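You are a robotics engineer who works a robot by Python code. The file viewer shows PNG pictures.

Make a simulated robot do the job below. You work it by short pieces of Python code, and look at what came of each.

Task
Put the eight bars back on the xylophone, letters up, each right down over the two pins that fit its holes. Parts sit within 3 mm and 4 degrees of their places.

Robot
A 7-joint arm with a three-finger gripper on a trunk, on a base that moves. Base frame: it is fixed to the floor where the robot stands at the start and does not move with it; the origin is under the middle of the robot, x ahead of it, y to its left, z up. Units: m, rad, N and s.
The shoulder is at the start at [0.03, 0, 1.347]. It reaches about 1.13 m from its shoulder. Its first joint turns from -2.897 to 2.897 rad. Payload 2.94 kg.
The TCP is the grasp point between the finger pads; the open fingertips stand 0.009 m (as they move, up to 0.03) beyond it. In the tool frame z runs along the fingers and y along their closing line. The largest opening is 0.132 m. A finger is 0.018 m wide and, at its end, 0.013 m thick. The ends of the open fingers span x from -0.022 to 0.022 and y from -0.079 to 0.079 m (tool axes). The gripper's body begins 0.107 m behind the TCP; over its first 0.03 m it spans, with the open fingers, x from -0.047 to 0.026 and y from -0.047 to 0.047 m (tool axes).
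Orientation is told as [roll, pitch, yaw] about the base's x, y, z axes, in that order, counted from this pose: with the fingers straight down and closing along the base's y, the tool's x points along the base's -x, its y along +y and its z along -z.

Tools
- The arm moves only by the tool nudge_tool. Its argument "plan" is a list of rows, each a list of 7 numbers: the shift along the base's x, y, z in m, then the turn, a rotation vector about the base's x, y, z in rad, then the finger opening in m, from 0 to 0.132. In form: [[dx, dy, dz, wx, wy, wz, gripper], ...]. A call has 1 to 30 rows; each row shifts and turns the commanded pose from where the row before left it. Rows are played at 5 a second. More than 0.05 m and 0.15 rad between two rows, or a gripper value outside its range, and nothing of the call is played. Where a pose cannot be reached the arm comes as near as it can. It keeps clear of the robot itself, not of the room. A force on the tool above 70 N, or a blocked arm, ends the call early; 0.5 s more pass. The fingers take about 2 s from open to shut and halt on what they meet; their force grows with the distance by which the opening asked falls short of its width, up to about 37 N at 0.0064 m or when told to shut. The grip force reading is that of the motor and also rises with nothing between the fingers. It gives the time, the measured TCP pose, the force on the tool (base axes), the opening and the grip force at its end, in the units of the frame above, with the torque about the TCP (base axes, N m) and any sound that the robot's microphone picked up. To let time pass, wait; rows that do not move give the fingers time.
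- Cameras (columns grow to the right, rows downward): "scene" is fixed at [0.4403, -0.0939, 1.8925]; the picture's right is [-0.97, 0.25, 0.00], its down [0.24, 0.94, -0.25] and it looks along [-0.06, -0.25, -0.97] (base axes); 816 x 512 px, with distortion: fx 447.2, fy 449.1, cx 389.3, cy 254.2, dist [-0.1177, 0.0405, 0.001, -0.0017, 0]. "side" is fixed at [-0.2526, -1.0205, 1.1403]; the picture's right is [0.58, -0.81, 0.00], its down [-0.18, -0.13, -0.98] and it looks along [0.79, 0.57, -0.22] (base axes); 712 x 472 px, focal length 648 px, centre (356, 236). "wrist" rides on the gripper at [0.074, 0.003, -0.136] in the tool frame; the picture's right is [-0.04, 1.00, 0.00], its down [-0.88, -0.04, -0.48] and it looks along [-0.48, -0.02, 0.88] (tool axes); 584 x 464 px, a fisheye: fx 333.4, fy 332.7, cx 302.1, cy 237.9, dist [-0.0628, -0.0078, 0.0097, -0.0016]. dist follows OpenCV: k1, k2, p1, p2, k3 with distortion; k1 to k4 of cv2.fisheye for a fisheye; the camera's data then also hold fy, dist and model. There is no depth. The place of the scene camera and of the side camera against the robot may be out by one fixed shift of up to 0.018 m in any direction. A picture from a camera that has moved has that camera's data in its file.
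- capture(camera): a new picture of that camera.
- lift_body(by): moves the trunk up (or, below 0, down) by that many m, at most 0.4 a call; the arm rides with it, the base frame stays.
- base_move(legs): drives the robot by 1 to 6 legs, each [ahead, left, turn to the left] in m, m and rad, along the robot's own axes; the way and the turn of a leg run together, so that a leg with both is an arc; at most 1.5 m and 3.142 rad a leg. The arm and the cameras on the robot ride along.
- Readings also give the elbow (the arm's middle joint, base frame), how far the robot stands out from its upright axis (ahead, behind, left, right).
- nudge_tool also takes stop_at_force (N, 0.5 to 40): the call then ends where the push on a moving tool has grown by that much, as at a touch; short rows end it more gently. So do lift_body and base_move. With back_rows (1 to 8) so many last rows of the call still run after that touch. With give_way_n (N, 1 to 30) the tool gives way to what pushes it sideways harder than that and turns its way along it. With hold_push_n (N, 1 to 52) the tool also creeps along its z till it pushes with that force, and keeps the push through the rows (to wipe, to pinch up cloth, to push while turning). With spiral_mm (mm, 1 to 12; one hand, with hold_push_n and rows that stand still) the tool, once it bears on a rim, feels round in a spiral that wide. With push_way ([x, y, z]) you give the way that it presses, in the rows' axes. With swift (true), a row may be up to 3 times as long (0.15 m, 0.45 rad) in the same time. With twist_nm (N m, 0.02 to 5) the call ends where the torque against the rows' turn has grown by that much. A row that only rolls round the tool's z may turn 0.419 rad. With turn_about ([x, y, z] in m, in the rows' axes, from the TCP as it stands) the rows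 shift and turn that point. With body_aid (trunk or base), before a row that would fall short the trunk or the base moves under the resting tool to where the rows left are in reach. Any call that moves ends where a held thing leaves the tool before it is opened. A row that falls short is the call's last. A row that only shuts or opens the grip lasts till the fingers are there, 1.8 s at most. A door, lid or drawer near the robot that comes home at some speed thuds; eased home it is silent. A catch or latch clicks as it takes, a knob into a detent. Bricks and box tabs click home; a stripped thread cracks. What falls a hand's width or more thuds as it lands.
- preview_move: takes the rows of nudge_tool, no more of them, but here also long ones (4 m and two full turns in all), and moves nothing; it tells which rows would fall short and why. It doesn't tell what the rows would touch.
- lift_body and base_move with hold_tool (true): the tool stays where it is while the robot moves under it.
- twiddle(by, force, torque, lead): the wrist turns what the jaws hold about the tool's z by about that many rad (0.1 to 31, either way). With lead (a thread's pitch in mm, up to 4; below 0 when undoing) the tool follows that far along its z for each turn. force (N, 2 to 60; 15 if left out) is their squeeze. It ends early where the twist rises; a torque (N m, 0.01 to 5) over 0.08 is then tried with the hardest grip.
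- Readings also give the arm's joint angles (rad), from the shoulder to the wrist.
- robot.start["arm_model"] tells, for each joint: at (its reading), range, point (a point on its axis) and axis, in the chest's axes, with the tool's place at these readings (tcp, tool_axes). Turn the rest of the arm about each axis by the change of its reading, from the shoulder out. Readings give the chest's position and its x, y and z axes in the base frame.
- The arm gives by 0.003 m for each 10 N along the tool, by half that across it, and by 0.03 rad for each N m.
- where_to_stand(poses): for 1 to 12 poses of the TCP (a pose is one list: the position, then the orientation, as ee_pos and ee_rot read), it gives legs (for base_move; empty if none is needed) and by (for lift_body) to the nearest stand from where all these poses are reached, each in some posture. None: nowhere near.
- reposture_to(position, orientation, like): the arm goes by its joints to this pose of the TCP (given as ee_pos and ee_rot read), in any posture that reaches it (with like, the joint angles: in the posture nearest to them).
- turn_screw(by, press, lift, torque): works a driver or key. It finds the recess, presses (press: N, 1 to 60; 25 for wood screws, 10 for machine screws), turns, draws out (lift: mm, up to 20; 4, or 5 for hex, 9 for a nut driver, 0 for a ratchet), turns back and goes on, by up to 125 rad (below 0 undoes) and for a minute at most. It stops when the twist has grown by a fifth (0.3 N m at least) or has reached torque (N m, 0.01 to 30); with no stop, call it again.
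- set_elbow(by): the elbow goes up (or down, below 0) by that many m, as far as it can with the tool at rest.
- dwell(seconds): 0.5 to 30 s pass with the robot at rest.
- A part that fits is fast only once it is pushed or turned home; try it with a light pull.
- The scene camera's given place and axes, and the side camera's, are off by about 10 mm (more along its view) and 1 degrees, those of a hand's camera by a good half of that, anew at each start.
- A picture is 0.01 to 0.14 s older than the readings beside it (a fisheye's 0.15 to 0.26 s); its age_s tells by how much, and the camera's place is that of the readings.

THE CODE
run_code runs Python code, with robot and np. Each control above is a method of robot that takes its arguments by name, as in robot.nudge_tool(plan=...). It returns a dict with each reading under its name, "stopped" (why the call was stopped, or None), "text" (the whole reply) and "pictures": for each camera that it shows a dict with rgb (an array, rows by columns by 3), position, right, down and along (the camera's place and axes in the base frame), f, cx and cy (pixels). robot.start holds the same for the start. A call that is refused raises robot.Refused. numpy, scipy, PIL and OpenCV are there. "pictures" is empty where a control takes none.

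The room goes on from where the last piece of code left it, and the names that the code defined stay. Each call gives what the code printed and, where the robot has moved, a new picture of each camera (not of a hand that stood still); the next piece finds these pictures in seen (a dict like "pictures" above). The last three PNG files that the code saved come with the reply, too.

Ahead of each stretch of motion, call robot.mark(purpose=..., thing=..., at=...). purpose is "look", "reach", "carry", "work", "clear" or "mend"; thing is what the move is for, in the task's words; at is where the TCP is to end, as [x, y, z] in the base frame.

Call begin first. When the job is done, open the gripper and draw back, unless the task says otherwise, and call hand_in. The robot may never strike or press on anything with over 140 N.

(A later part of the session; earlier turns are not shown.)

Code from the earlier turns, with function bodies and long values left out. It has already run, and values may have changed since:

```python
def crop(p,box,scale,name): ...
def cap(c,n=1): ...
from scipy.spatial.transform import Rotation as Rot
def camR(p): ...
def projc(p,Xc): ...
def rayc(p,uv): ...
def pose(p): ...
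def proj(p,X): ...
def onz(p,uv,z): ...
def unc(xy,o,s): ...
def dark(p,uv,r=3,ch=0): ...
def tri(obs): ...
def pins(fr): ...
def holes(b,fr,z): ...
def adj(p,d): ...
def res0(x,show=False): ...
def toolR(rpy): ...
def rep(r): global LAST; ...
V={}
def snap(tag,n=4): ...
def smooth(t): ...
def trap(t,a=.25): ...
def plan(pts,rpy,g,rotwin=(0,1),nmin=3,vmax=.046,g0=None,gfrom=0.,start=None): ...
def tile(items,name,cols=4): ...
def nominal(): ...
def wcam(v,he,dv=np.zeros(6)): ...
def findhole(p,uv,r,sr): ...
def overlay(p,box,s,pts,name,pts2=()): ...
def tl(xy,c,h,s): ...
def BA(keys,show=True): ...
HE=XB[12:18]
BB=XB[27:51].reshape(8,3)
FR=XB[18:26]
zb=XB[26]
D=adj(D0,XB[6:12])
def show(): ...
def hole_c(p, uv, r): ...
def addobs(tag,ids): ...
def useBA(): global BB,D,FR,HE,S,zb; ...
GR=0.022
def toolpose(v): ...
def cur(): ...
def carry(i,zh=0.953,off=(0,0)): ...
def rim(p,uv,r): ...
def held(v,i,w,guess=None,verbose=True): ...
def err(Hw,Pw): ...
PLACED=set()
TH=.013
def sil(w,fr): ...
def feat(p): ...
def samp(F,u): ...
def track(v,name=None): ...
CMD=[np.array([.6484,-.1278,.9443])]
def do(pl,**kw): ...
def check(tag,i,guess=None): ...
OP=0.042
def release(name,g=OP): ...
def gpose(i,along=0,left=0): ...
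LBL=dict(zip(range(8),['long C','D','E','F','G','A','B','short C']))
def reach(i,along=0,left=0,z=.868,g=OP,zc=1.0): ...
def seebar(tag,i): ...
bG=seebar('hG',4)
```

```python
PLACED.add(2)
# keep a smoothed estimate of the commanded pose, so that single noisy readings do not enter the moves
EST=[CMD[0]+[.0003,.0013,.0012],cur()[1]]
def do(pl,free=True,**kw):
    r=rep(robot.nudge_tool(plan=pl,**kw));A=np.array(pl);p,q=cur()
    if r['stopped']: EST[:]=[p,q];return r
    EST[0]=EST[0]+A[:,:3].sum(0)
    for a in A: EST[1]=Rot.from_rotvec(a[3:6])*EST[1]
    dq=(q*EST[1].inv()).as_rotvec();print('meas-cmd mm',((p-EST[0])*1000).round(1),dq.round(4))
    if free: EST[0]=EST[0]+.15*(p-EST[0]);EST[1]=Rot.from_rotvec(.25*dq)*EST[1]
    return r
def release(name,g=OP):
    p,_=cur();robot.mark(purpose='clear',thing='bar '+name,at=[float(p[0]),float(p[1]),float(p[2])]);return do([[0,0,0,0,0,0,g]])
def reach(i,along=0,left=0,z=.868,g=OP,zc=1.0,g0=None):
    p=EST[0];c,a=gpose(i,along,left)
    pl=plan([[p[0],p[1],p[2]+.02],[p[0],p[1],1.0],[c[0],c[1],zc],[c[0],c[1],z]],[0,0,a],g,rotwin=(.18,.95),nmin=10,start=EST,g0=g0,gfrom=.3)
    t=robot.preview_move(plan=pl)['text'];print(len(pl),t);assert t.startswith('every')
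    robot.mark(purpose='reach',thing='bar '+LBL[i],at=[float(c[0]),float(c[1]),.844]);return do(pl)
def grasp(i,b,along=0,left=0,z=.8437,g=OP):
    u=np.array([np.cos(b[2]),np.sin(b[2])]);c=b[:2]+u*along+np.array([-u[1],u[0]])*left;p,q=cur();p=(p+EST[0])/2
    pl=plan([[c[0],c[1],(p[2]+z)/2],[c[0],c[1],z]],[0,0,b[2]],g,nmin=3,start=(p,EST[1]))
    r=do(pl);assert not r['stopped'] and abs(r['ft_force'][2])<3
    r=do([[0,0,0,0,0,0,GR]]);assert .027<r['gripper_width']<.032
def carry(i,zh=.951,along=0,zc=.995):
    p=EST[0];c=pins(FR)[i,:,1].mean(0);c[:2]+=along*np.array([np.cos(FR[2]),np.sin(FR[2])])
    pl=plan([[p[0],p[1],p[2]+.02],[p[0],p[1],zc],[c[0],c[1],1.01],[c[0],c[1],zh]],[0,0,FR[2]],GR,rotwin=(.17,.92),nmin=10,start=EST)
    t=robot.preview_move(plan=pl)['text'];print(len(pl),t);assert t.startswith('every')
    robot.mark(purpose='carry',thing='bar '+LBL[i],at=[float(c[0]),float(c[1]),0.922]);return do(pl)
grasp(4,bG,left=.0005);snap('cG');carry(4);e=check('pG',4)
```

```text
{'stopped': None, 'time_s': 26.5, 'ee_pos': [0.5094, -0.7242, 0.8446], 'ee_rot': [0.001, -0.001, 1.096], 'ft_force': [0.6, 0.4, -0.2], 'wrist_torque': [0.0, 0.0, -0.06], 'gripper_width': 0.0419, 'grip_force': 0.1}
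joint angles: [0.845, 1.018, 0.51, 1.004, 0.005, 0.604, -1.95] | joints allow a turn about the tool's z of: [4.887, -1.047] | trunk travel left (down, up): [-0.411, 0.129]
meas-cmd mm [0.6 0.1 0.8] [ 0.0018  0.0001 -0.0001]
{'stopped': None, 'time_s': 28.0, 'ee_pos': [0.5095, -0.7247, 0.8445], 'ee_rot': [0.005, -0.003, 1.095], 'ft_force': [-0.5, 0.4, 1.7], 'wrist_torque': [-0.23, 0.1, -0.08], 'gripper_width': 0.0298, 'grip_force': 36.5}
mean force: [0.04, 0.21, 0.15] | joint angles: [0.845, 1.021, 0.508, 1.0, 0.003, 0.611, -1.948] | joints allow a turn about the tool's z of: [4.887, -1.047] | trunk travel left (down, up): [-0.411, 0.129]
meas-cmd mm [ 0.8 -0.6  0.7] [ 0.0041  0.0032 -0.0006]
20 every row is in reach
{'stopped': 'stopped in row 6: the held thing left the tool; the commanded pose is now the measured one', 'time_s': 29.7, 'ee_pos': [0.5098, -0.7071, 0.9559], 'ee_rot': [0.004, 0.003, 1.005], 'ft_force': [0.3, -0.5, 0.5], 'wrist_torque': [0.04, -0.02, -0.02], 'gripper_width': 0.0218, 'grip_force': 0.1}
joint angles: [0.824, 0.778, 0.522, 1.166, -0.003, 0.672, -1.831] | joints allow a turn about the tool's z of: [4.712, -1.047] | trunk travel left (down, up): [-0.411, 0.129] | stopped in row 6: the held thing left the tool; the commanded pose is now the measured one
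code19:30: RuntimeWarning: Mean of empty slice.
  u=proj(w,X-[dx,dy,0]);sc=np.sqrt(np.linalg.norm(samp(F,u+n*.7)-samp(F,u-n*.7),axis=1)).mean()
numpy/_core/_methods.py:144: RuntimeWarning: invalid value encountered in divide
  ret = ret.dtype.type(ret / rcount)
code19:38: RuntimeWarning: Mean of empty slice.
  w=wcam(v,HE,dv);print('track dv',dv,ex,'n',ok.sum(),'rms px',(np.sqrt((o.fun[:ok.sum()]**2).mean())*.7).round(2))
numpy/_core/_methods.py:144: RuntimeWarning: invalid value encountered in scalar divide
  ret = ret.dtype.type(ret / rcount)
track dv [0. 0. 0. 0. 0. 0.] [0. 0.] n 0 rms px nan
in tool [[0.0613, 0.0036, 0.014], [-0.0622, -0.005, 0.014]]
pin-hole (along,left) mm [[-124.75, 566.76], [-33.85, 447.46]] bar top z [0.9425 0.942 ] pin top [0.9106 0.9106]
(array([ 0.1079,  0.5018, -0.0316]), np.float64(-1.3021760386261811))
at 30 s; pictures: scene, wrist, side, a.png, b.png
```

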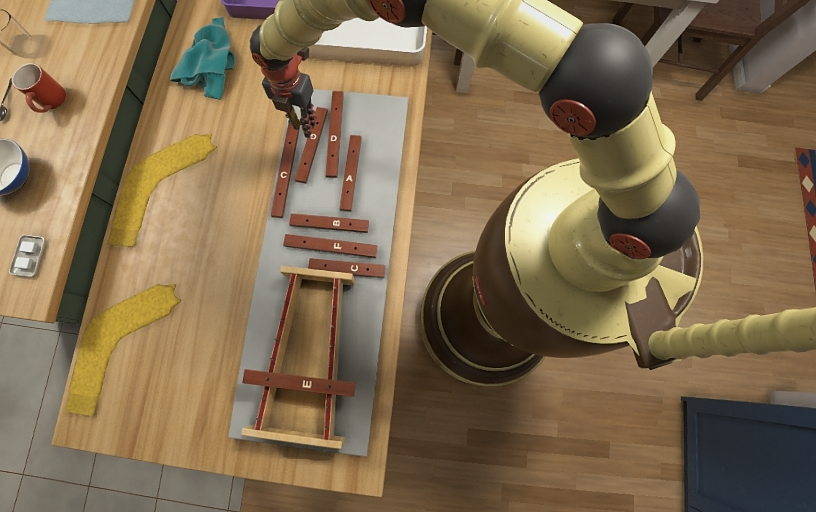

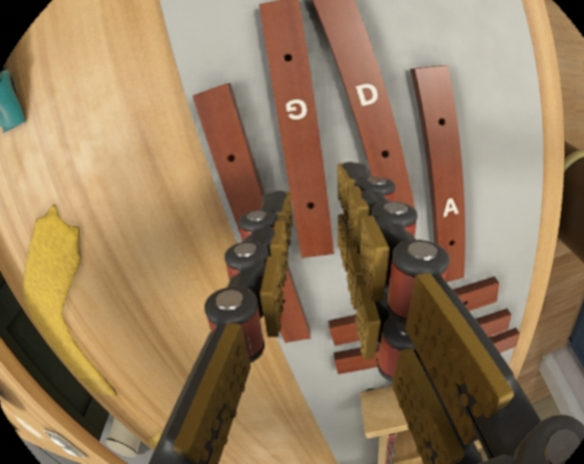

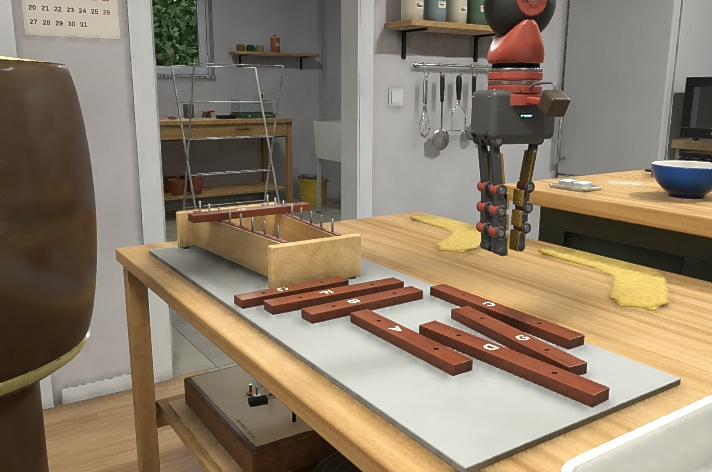

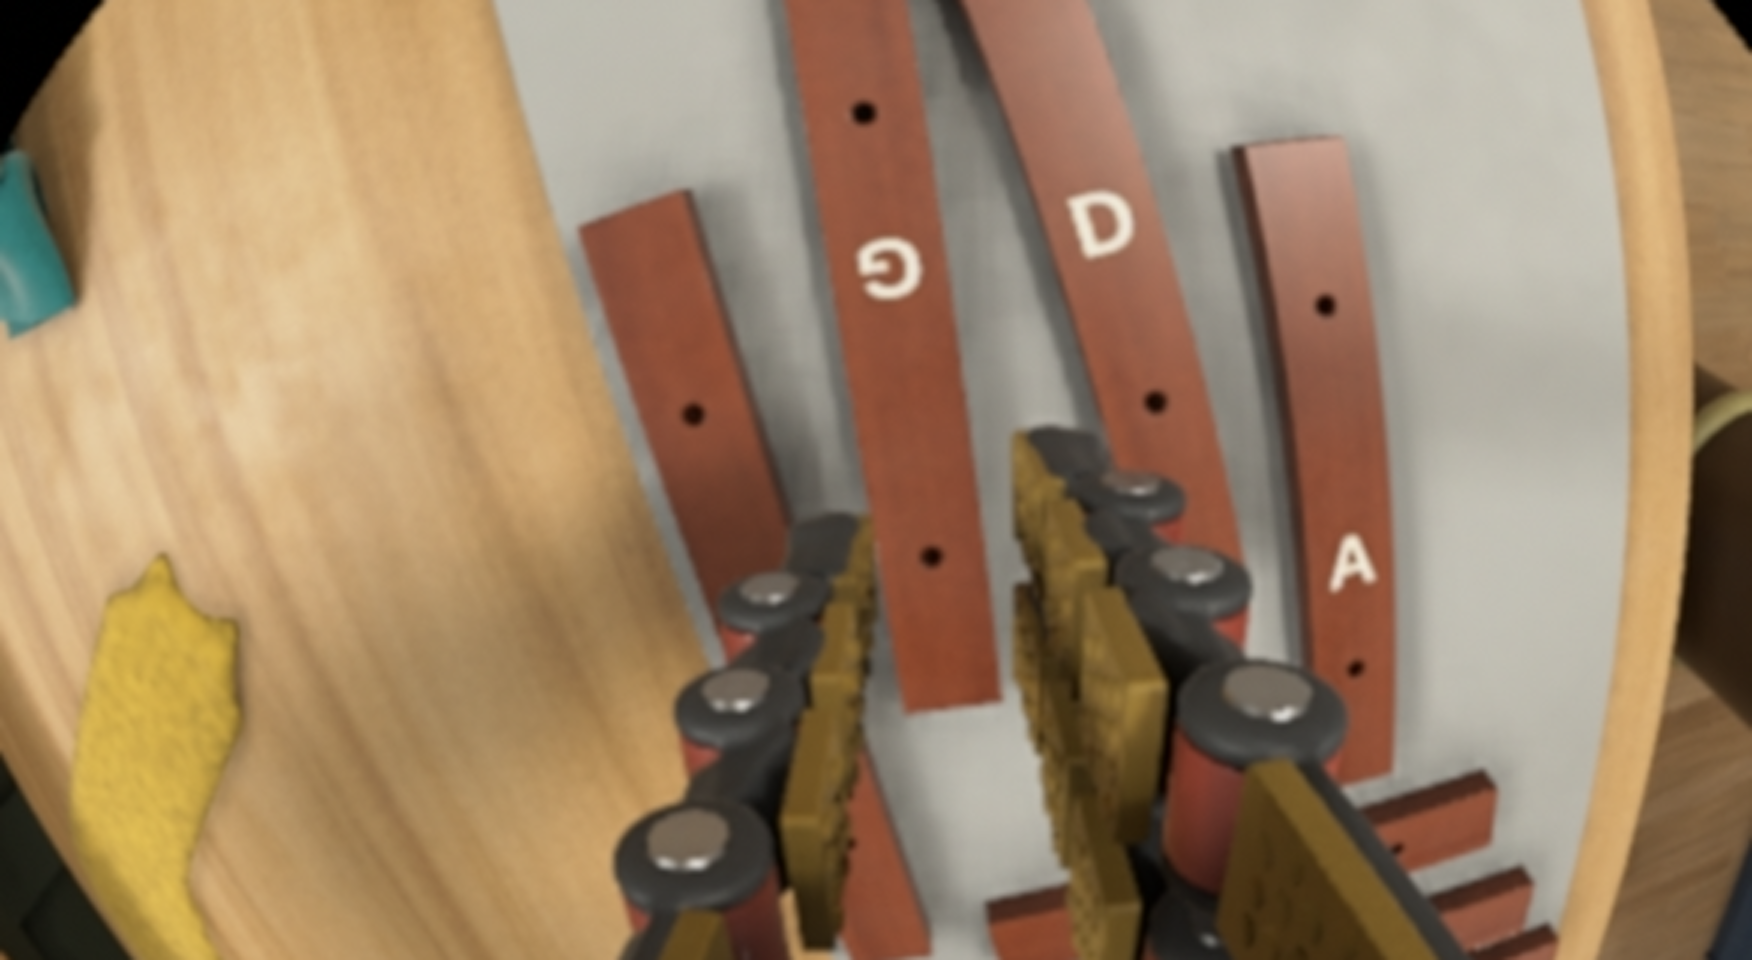

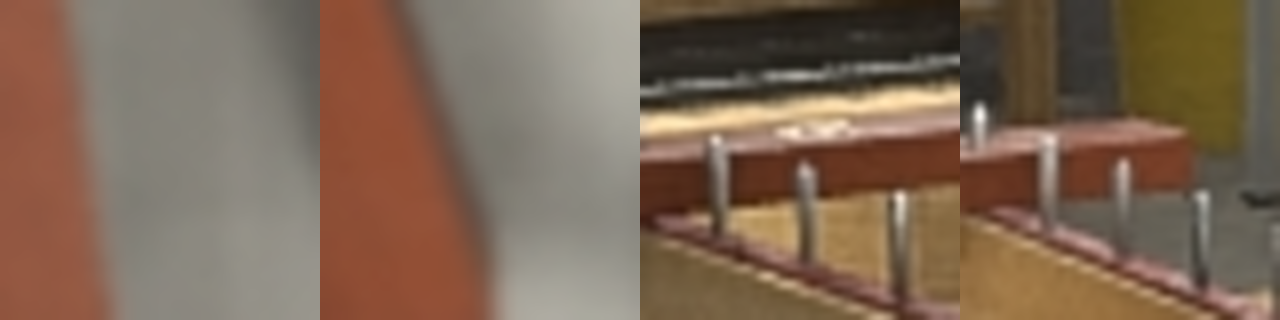

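```python
tile([(V['gE']['side'],(398,358),40,8),(V['cE']['side'],(398,358),40,8),(V['hG']['side'],(515,310),40,8),(V['cG']['side'],(515,325),40,8)],'a.png',2)
tile([(V['cE']['wrist'],(320,220),120,3),(V['cG']['wrist'],(320,220),120,3)],'b.png',2)
w=wcam(V['cG'],HE);print(held(V['cG'],4,w))
bG=seebar('h2G',4)
```

```text
hole 0 [308.9809  76.4974] [309.0374  76.5366] [13.7 14.8]
hole 1 [317.4738 309.4645] [317.3629 309.5363] [ 7.4 10.4]
[[ 0.0633 -0.      0.0219]
 [-0.0605 -0.0001  0.0219]]
bar seen [ 0.5059 -0.7254  0.8232] 1.0995341946049957 model [ 0.5083 -0.7257  1.0974] spacing 0.12294891961858395 0.12374288697241417
in tool [[0.078, -0.0133, 0.1333], [-0.0444, -0.0017, 0.1329]]
at 30 s; pictures: a.png, b.png
```

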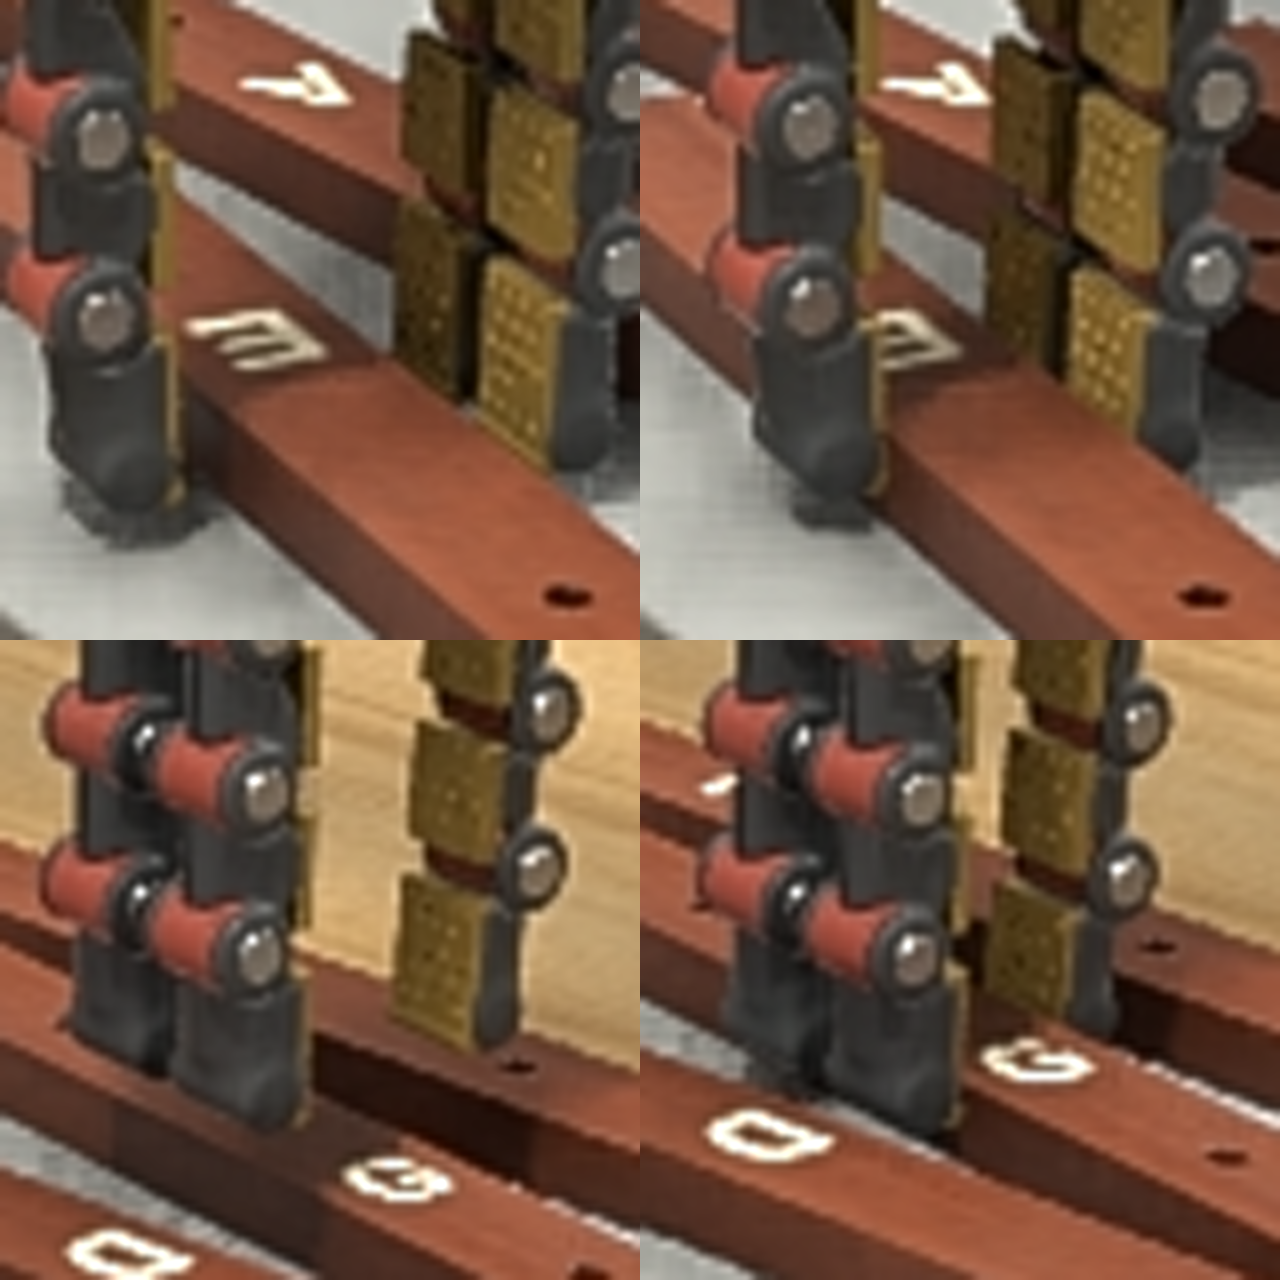

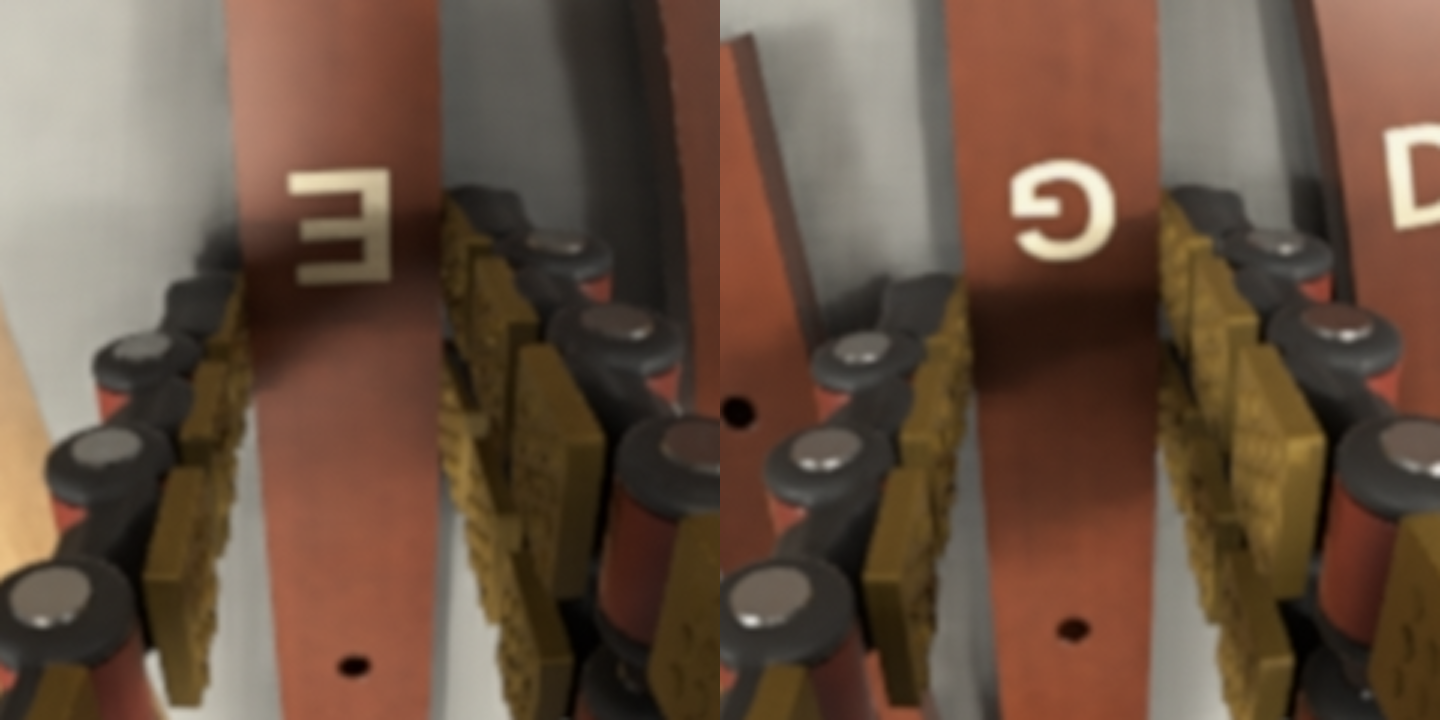

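```python
BB[4]=bG
c,a=gpose(4)
robot.mark(purpose='mend',thing='bar G',at=[float(c[0]),float(c[1]),.841])
r=do(plan([[c[0],c[1],.91],[c[0],c[1],.864]],[0,0,a],OP,nmin=5,start=EST));bG=seebar('h3G',4)
p,_=cur();assert np.linalg.norm(p[:2]-bG[:2])<.004
def down(b,along=0,left=0,z=.8408,g=OP):
    u=np.array([np.cos(b[2]),np.sin(b[2])]);c=b[:2]+u*along+np.array([-u[1],u[0]])*left;p,q=cur();p=(p+EST[0])/2
    r=do(plan([[c[0],c[1],(p[2]+z)/2],[c[0],c[1],z]],[0,0,b[2]],g,nmin=3,start=(p,EST[1])));return r
r=down(bG);v=snap('g2G');print(held(v,4,wcam(v,HE),verbose=False))
tile([(v['side'],(513,328),40,8)],'a.png',1)
```

```text
{'stopped': None, 'time_s': 31.2, 'ee_pos': [0.5055, -0.7257, 0.8651], 'ee_rot': [-0.004, -0.003, 1.098], 'ft_force': [0.7, 0.3, 0.1], 'wrist_torque': [-0.01, 0.01, 0.02], 'gripper_width': 0.042, 'grip_force': 0.1}
joint angles: [0.848, 0.972, 0.517, 1.033, 0.007, 0.611, -1.957] | joints allow a turn about the tool's z of: [4.887, -1.047] | trunk travel left (down, up): [-0.411, 0.129]
meas-cmd mm [-0.5 -0.3  1.1] [ 0.0008 -0.0037 -0.0024]
bar seen [ 0.5063 -0.7245  0.8232] 1.0988488943934325 model [ 0.5059 -0.7254  1.0995] spacing 0.12436402213504076 0.12374288697241417
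in tool [[0.0608, -0.0002, 0.0418], [-0.0635, -0.0, 0.0421]]
{'stopped': None, 'time_s': 32.2, 'ee_pos': [0.506, -0.7225, 0.8408], 'ee_rot': [-0.003, -0.001, 1.096], 'ft_force': [0.2, 0.2, -0.6], 'wrist_torque': [0.02, 0.01, -0.07], 'gripper_width': 0.042, 'grip_force': 0.2}
joint angles: [0.845, 1.019, 0.517, 1.005, 0.007, 0.592, -1.953] | joints allow a turn about the tool's z of: [4.887, -1.047] | trunk travel left (down, up): [-0.411, 0.129]
meas-cmd mm [-0.6  1.5  0.6] [-0.0004 -0.0028 -0.0022]
[[ 0.063  -0.0001  0.018 ]
 [-0.0608  0.0002  0.018 ]]
at 32 s; pictures: scene, wrist, side, a.png
```

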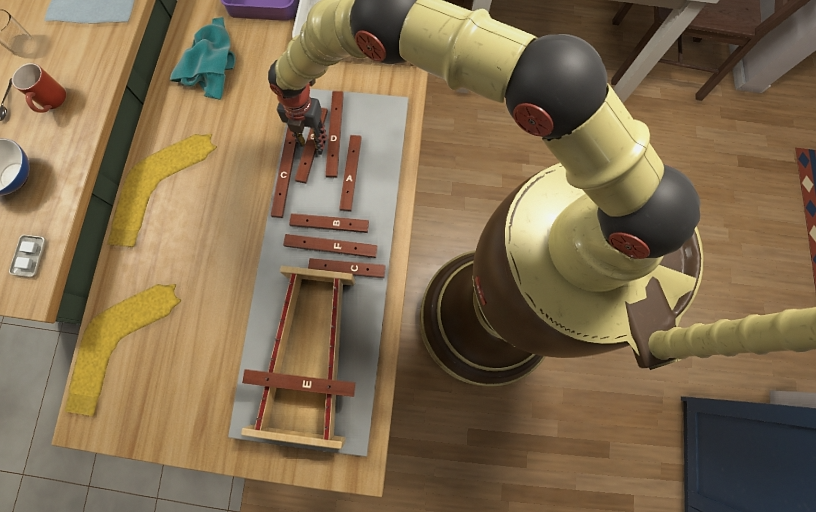

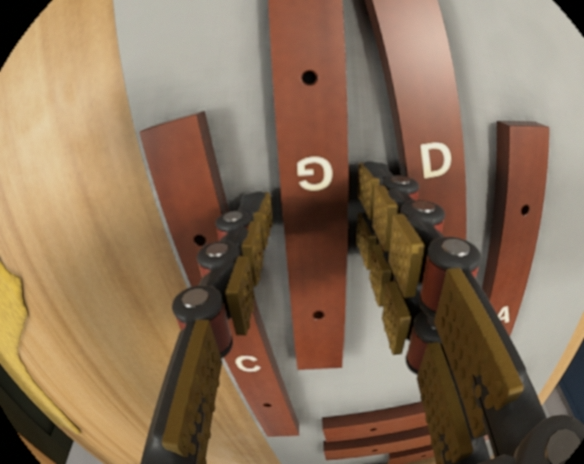

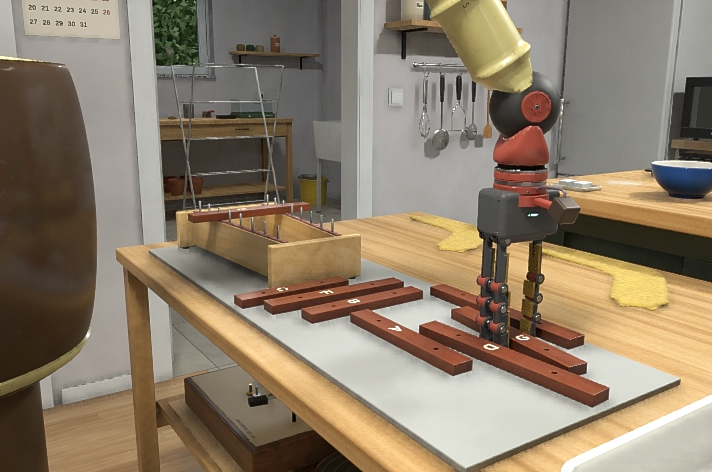

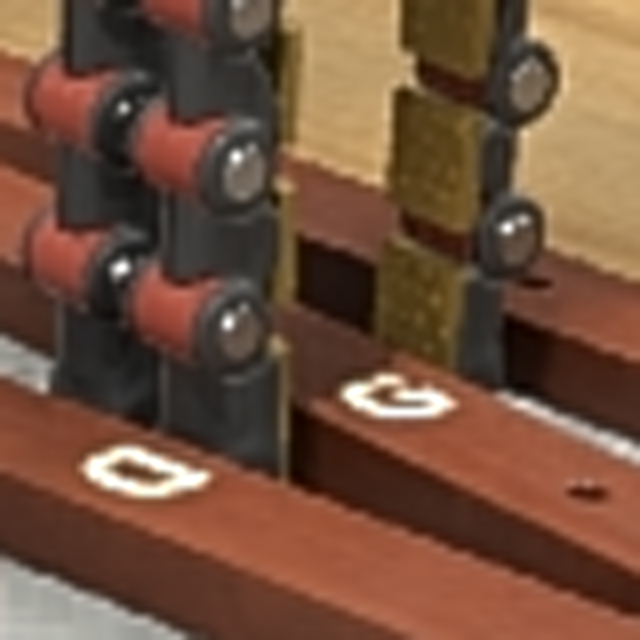

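```python
def close():
    r=do([[0,0,0,0,0,0,GR]],free=False);assert .027<r['gripper_width']<.032
def carry(i,zh=.9485,along=0,zc=.995):
    p=EST[0];c=pins(FR)[i,:,1].mean(0);c[:2]+=along*np.array([np.cos(FR[2]),np.sin(FR[2])])
    pre=[[0,0,.002,0,0,0,GR],[0,0,.003,0,0,0,GR]];p=p+[0,0,.005]
    pl=pre+plan([[p[0],p[1],p[2]+.02],[p[0],p[1],zc],[c[0],c[1],1.005],[c[0],c[1],zh]],[0,0,FR[2]],GR,rotwin=(.17,.92),nmin=10,start=(p,EST[1]),vmax=.042)
    t=robot.preview_move(plan=pl)['text'];print(len(pl),t);assert t.startswith('every')
    robot.mark(purpose='carry',thing='bar '+LBL[i],at=[float(c[0]),float(c[1]),0.919]);r=do(pl);assert not r['stopped'];return r
close();v=snap('c2G');T=held(v,4,wcam(v,HE),verbose=False);print(T)
carry(4,along=T[:,0].mean());e=check('pG',4)
```

```text
{'stopped': None, 'time_s': 33.8, 'ee_pos': [0.5065, -0.7221, 0.8404], 'ee_rot': [0.001, -0.004, 1.096], 'ft_force': [-0.5, 0.1, -0.3], 'wrist_torque': [0.04, -0.07, -0.03], 'gripper_width': 0.0302, 'grip_force': 36.4}
mean force: [-0.1, 0.01, 0.01] | joint angles: [0.845, 1.023, 0.515, 1.002, 0.005, 0.597, -1.95] | joints allow a turn about the tool's z of: [4.887, -1.047] | trunk travel left (down, up): [-0.411, 0.129]
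meas-cmd mm [0.2 2.  0.1] [ 0.0032 -0.0007 -0.0022]
[[ 0.0634 -0.0001  0.0168]
 [-0.0604 -0.0001  0.0168]]
23 every row is in reach
{'stopped': None, 'time_s': 39.5, 'ee_pos': [0.6194, -0.2045, 0.9494], 'ee_rot': [-0.003, 0.002, -0.365], 'ft_force': [0.8, 0.2, -1.1], 'wrist_torque': [-0.02, -0.02, 0.04], 'gripper_width': 0.0302, 'grip_force': 35.7}
joint angles: [-0.002, 0.553, 0.681, 1.447, 0.0, 0.459, 0.363] | joints allow a turn about the tool's z of: [2.618, -3.316] | trunk travel left (down, up): [-0.411, 0.129]
meas-cmd mm [-0.4  1.1  0.8] [-0.0009  0.003   0.0016]
track dv [-0.0005  0.0002  0.0007  0.0031 -0.0032  0.0016] [ 0. -0.] n 219 rms px 0.49
in tool [[0.0637, -0.0002, 0.0163], [-0.06, -0.0002, 0.0163]]
pin-hole (along,left) mm [[1.68, -0.56], [1.68, -0.89]] bar top z [0.9338 0.9337] pin top [0.9106 0.9106]
(array([ 0.0013, -0.0013, -0.0231]), np.float64(-0.002662031665589981))
at 40 s; pictures: scene, wrist, side, a.png, b.png
```

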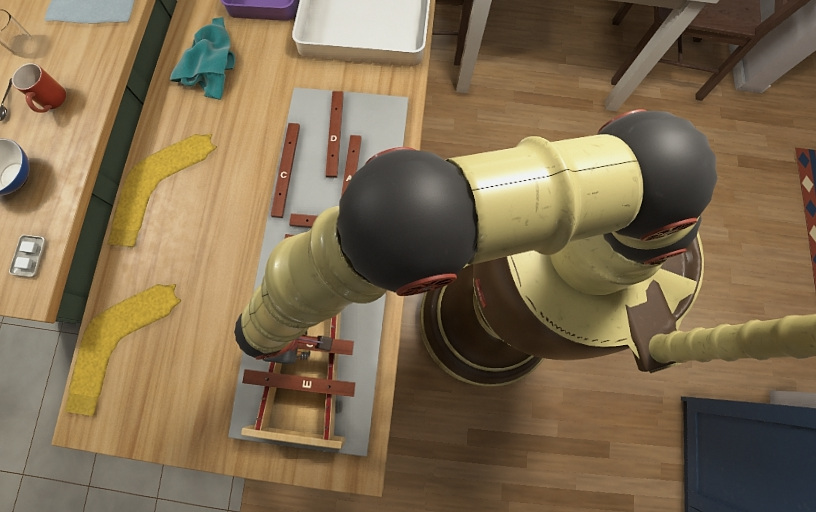

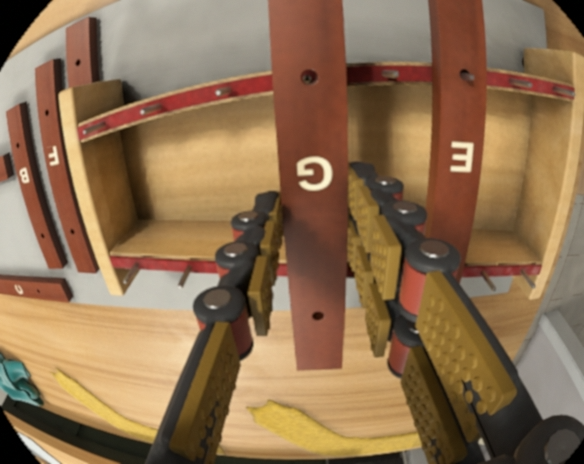

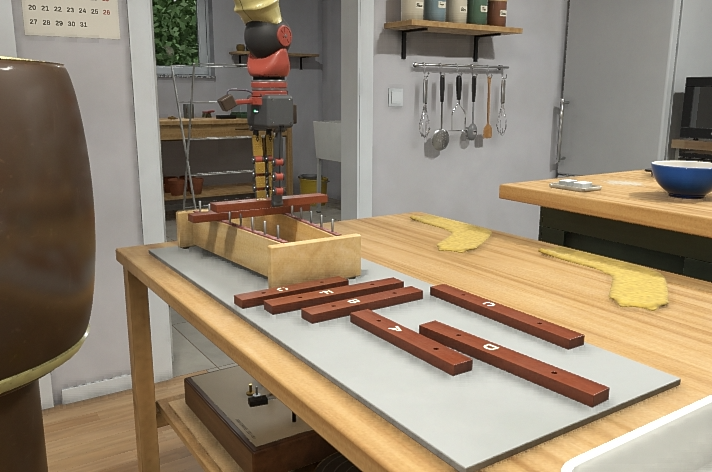

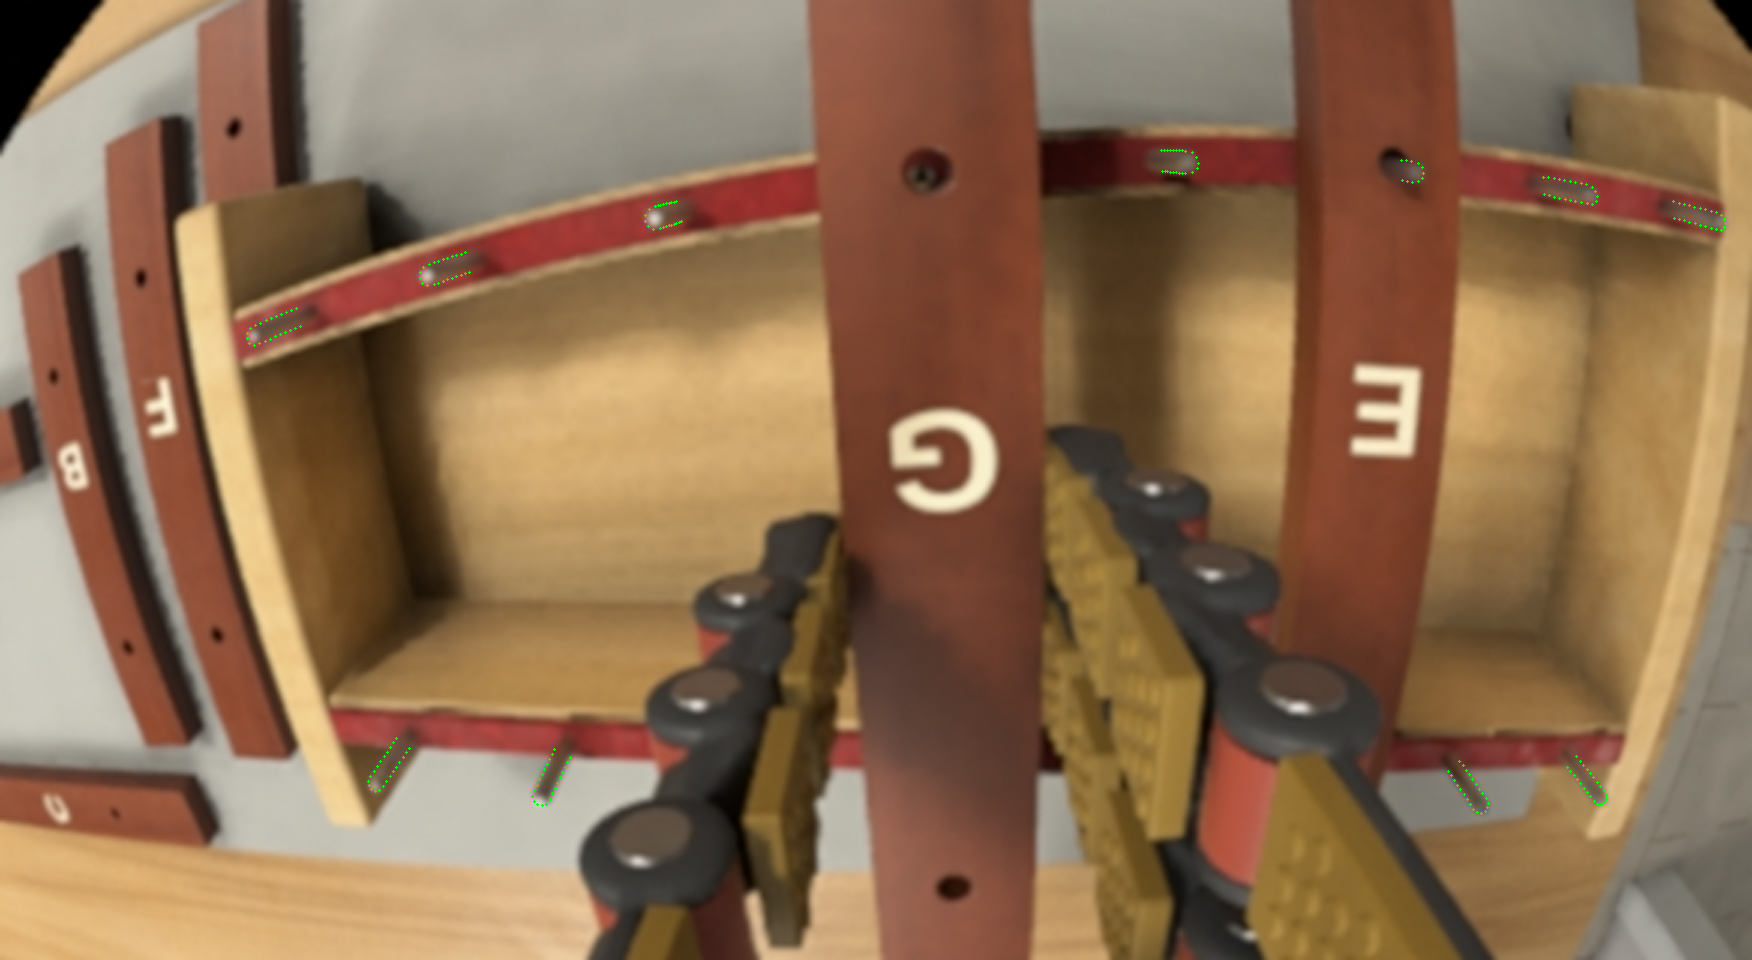

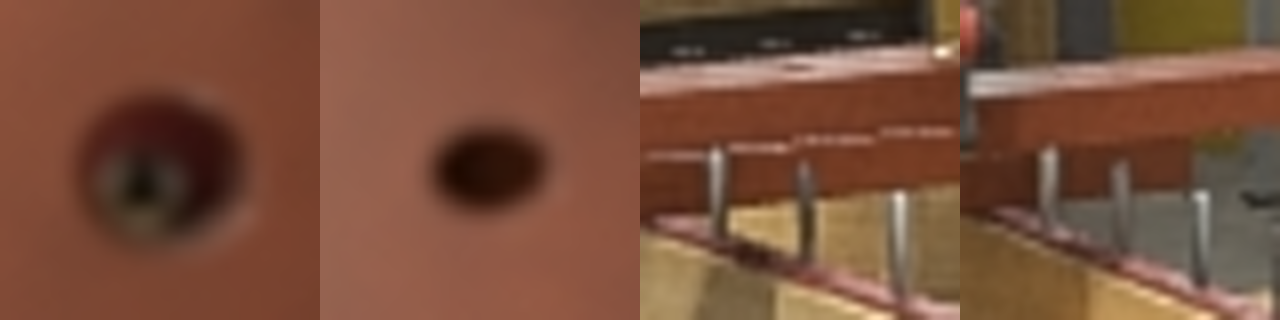

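```python
def align(e,clear=.002,gain=(.9,.7),n=2):
    dz=e[0][2]+TH+clear
    d=np.array([e[0][0]*gain[0],e[0][1]*gain[1],min(dz,0),0,0,e[1]*.8]);return do([[*map(float,d/n),GR]]*n)
def seat(e,ztop=.9000,F=5):
    tot=(FR[7]-e[0][2])-ztop
    first=[float(e[0][0]*.7),float(e[0][1]*.6),-.001,0,0,float(e[1]*.7),GR];rest=tot-.001-.003-.002;n=int(np.ceil(rest/.0048))
    return do([first,[0,0,-.003,0,0,0,GR]]+[[0,0,float(-rest/n),0,0,0,GR]]*n+[[0,0,-.002,0,0,0,GR]],free=False,stop_at_force=F)
align(e);e=check('qG',4)
if np.linalg.norm(e[0][:2])<.0011 and abs(e[1])<.007:
    r=seat(e,.8995);e=check('sG',4)
```

```text
{'stopped': None, 'time_s': 40.4, 'ee_pos': [0.6199, -0.207, 0.942], 'ee_rot': [-0.003, 0.002, -0.365], 'ft_force': [0.2, 0.2, -0.4], 'wrist_torque': [0.03, -0.01, -0.02], 'gripper_width': 0.0302, 'grip_force': 36.0}
joint angles: [0.0, 0.569, 0.682, 1.435, -0.002, 0.454, 0.361] | joints allow a turn about the tool's z of: [2.618, -3.316] | trunk travel left (down, up): [-0.411, 0.129]
meas-cmd mm [-1.  -0.5  1.4] [-0.0011  0.002   0.0033]
track dv [-0.     -0.0003  0.0004  0.0028 -0.0016  0.0011] [ 0. -0.] n 207 rms px 0.54
in tool [[0.0634, -0.0002, 0.0166], [-0.0603, -0.0002, 0.0166]]
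pin-hole (along,left) mm [[-0.48, 1.66], [-0.48, 1.41]] bar top z [0.9259 0.9257] pin top [0.9106 0.9106]
(array([ 0.0001,  0.0016, -0.0151]), np.float64(-0.0020344983736187428))
at 40 s; pictures: scene, wrist, side, a.png, b.png
```

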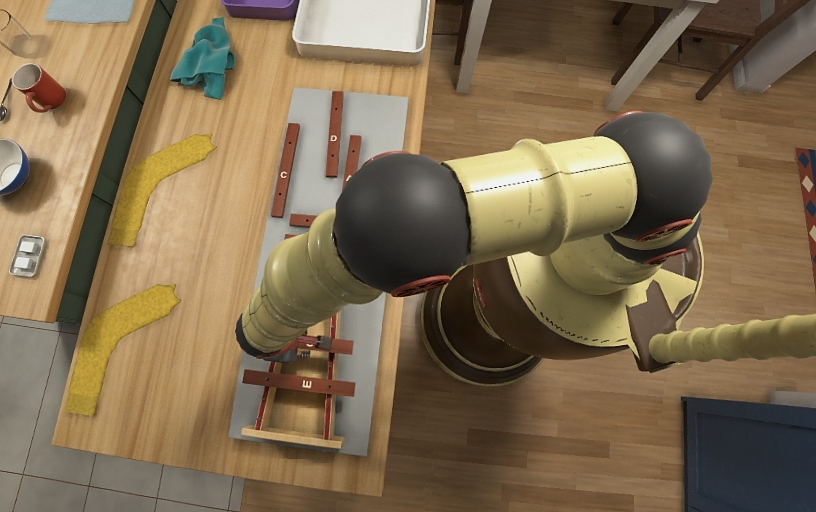

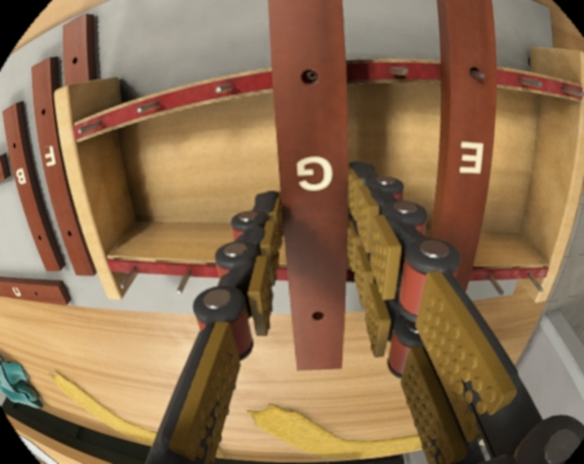

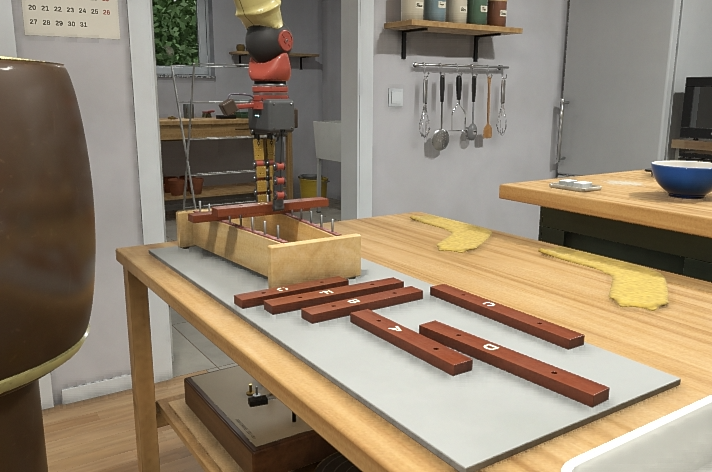

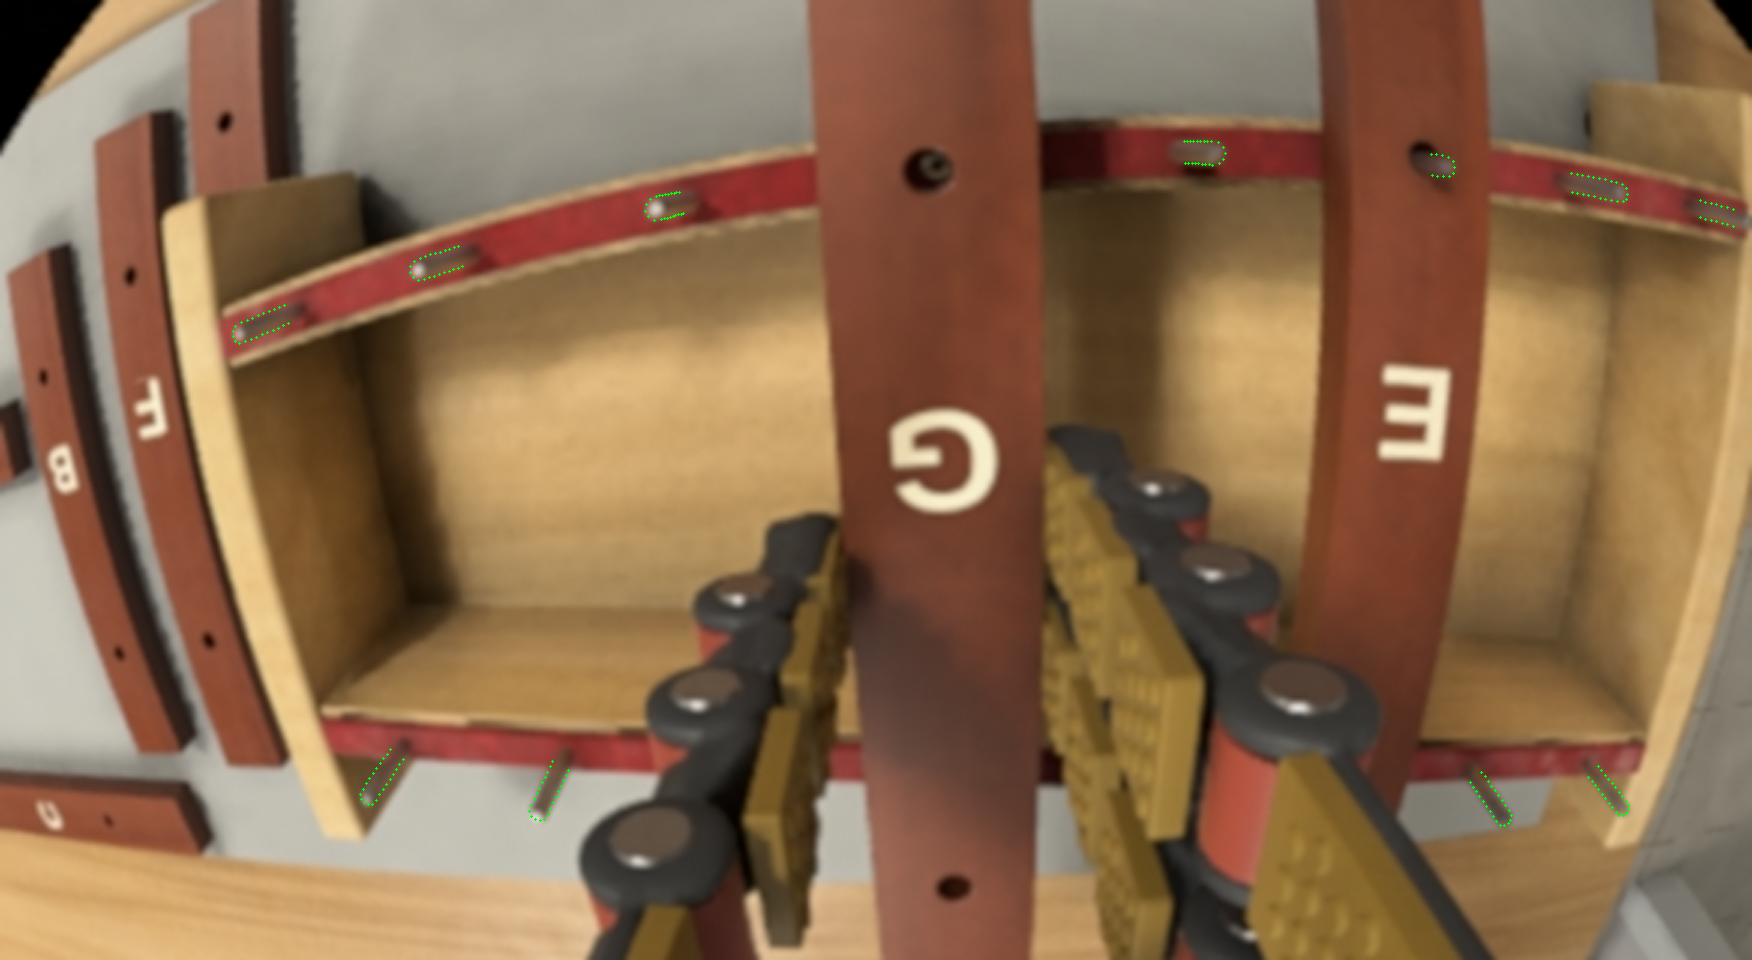

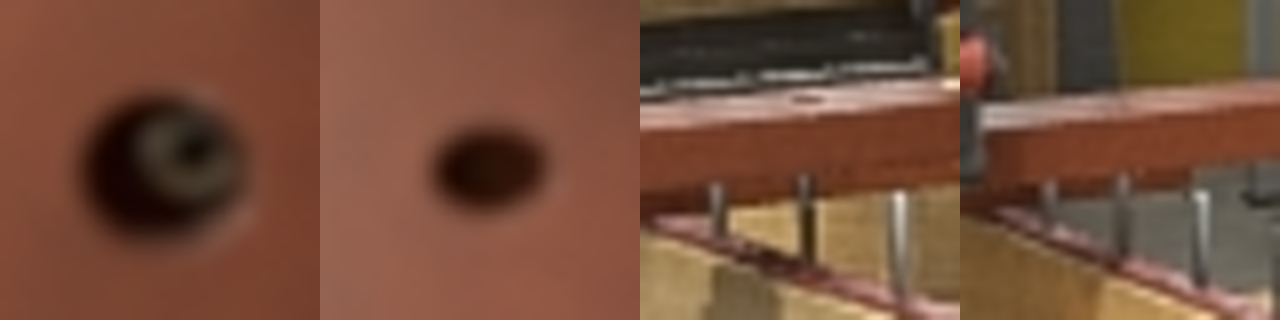

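```python
r=seat(e,.8995);e=check('sG',4)
```

```text
{'stopped': "stopped in row 8: the force on the tool changed by as much as was asked; the commanded pose now lies on the row's line, as far along as the tool got", 'time_s': 42.7, 'ee_pos': [0.6209, -0.2047, 0.9185], 'ee_rot': [-0.003, 0.002, -0.365], 'ft_force': [-0.4, 0.0, -0.9], 'wrist_torque': [0.02, -0.02, 0.01], 'gripper_width': 0.0302, 'grip_force': 35.8}
joint angles: [-0.003, 0.616, 0.691, 1.405, -0.002, 0.428, 0.365] | joints allow a turn about the tool's z of: [2.618, -3.316] | trunk travel left (down, up): [-0.411, 0.129] | stopped in row 8: the force on the tool changed by as much as was asked; the commanded pose now lies on the row's line, as far along as the tool got
track dv [ 0.     -0.0003  0.0001  0.0025 -0.0038  0.0005] [ 0.     -0.0001] n 197 rms px 0.65
in tool [[0.0636, -0.0005, 0.0147], [-0.0601, -0.0007, 0.0147]]
pin-hole (along,left) mm [[-0.75, -0.48], [-0.75, -0.61]] bar top z [0.9036 0.9037] pin top [0.9106 0.9106]
(array([-0.0009, -0.0002,  0.007 ]), np.float64(-0.001080369868578679))
at 43 s; pictures: scene, wrist, side, a.png, b.png
```

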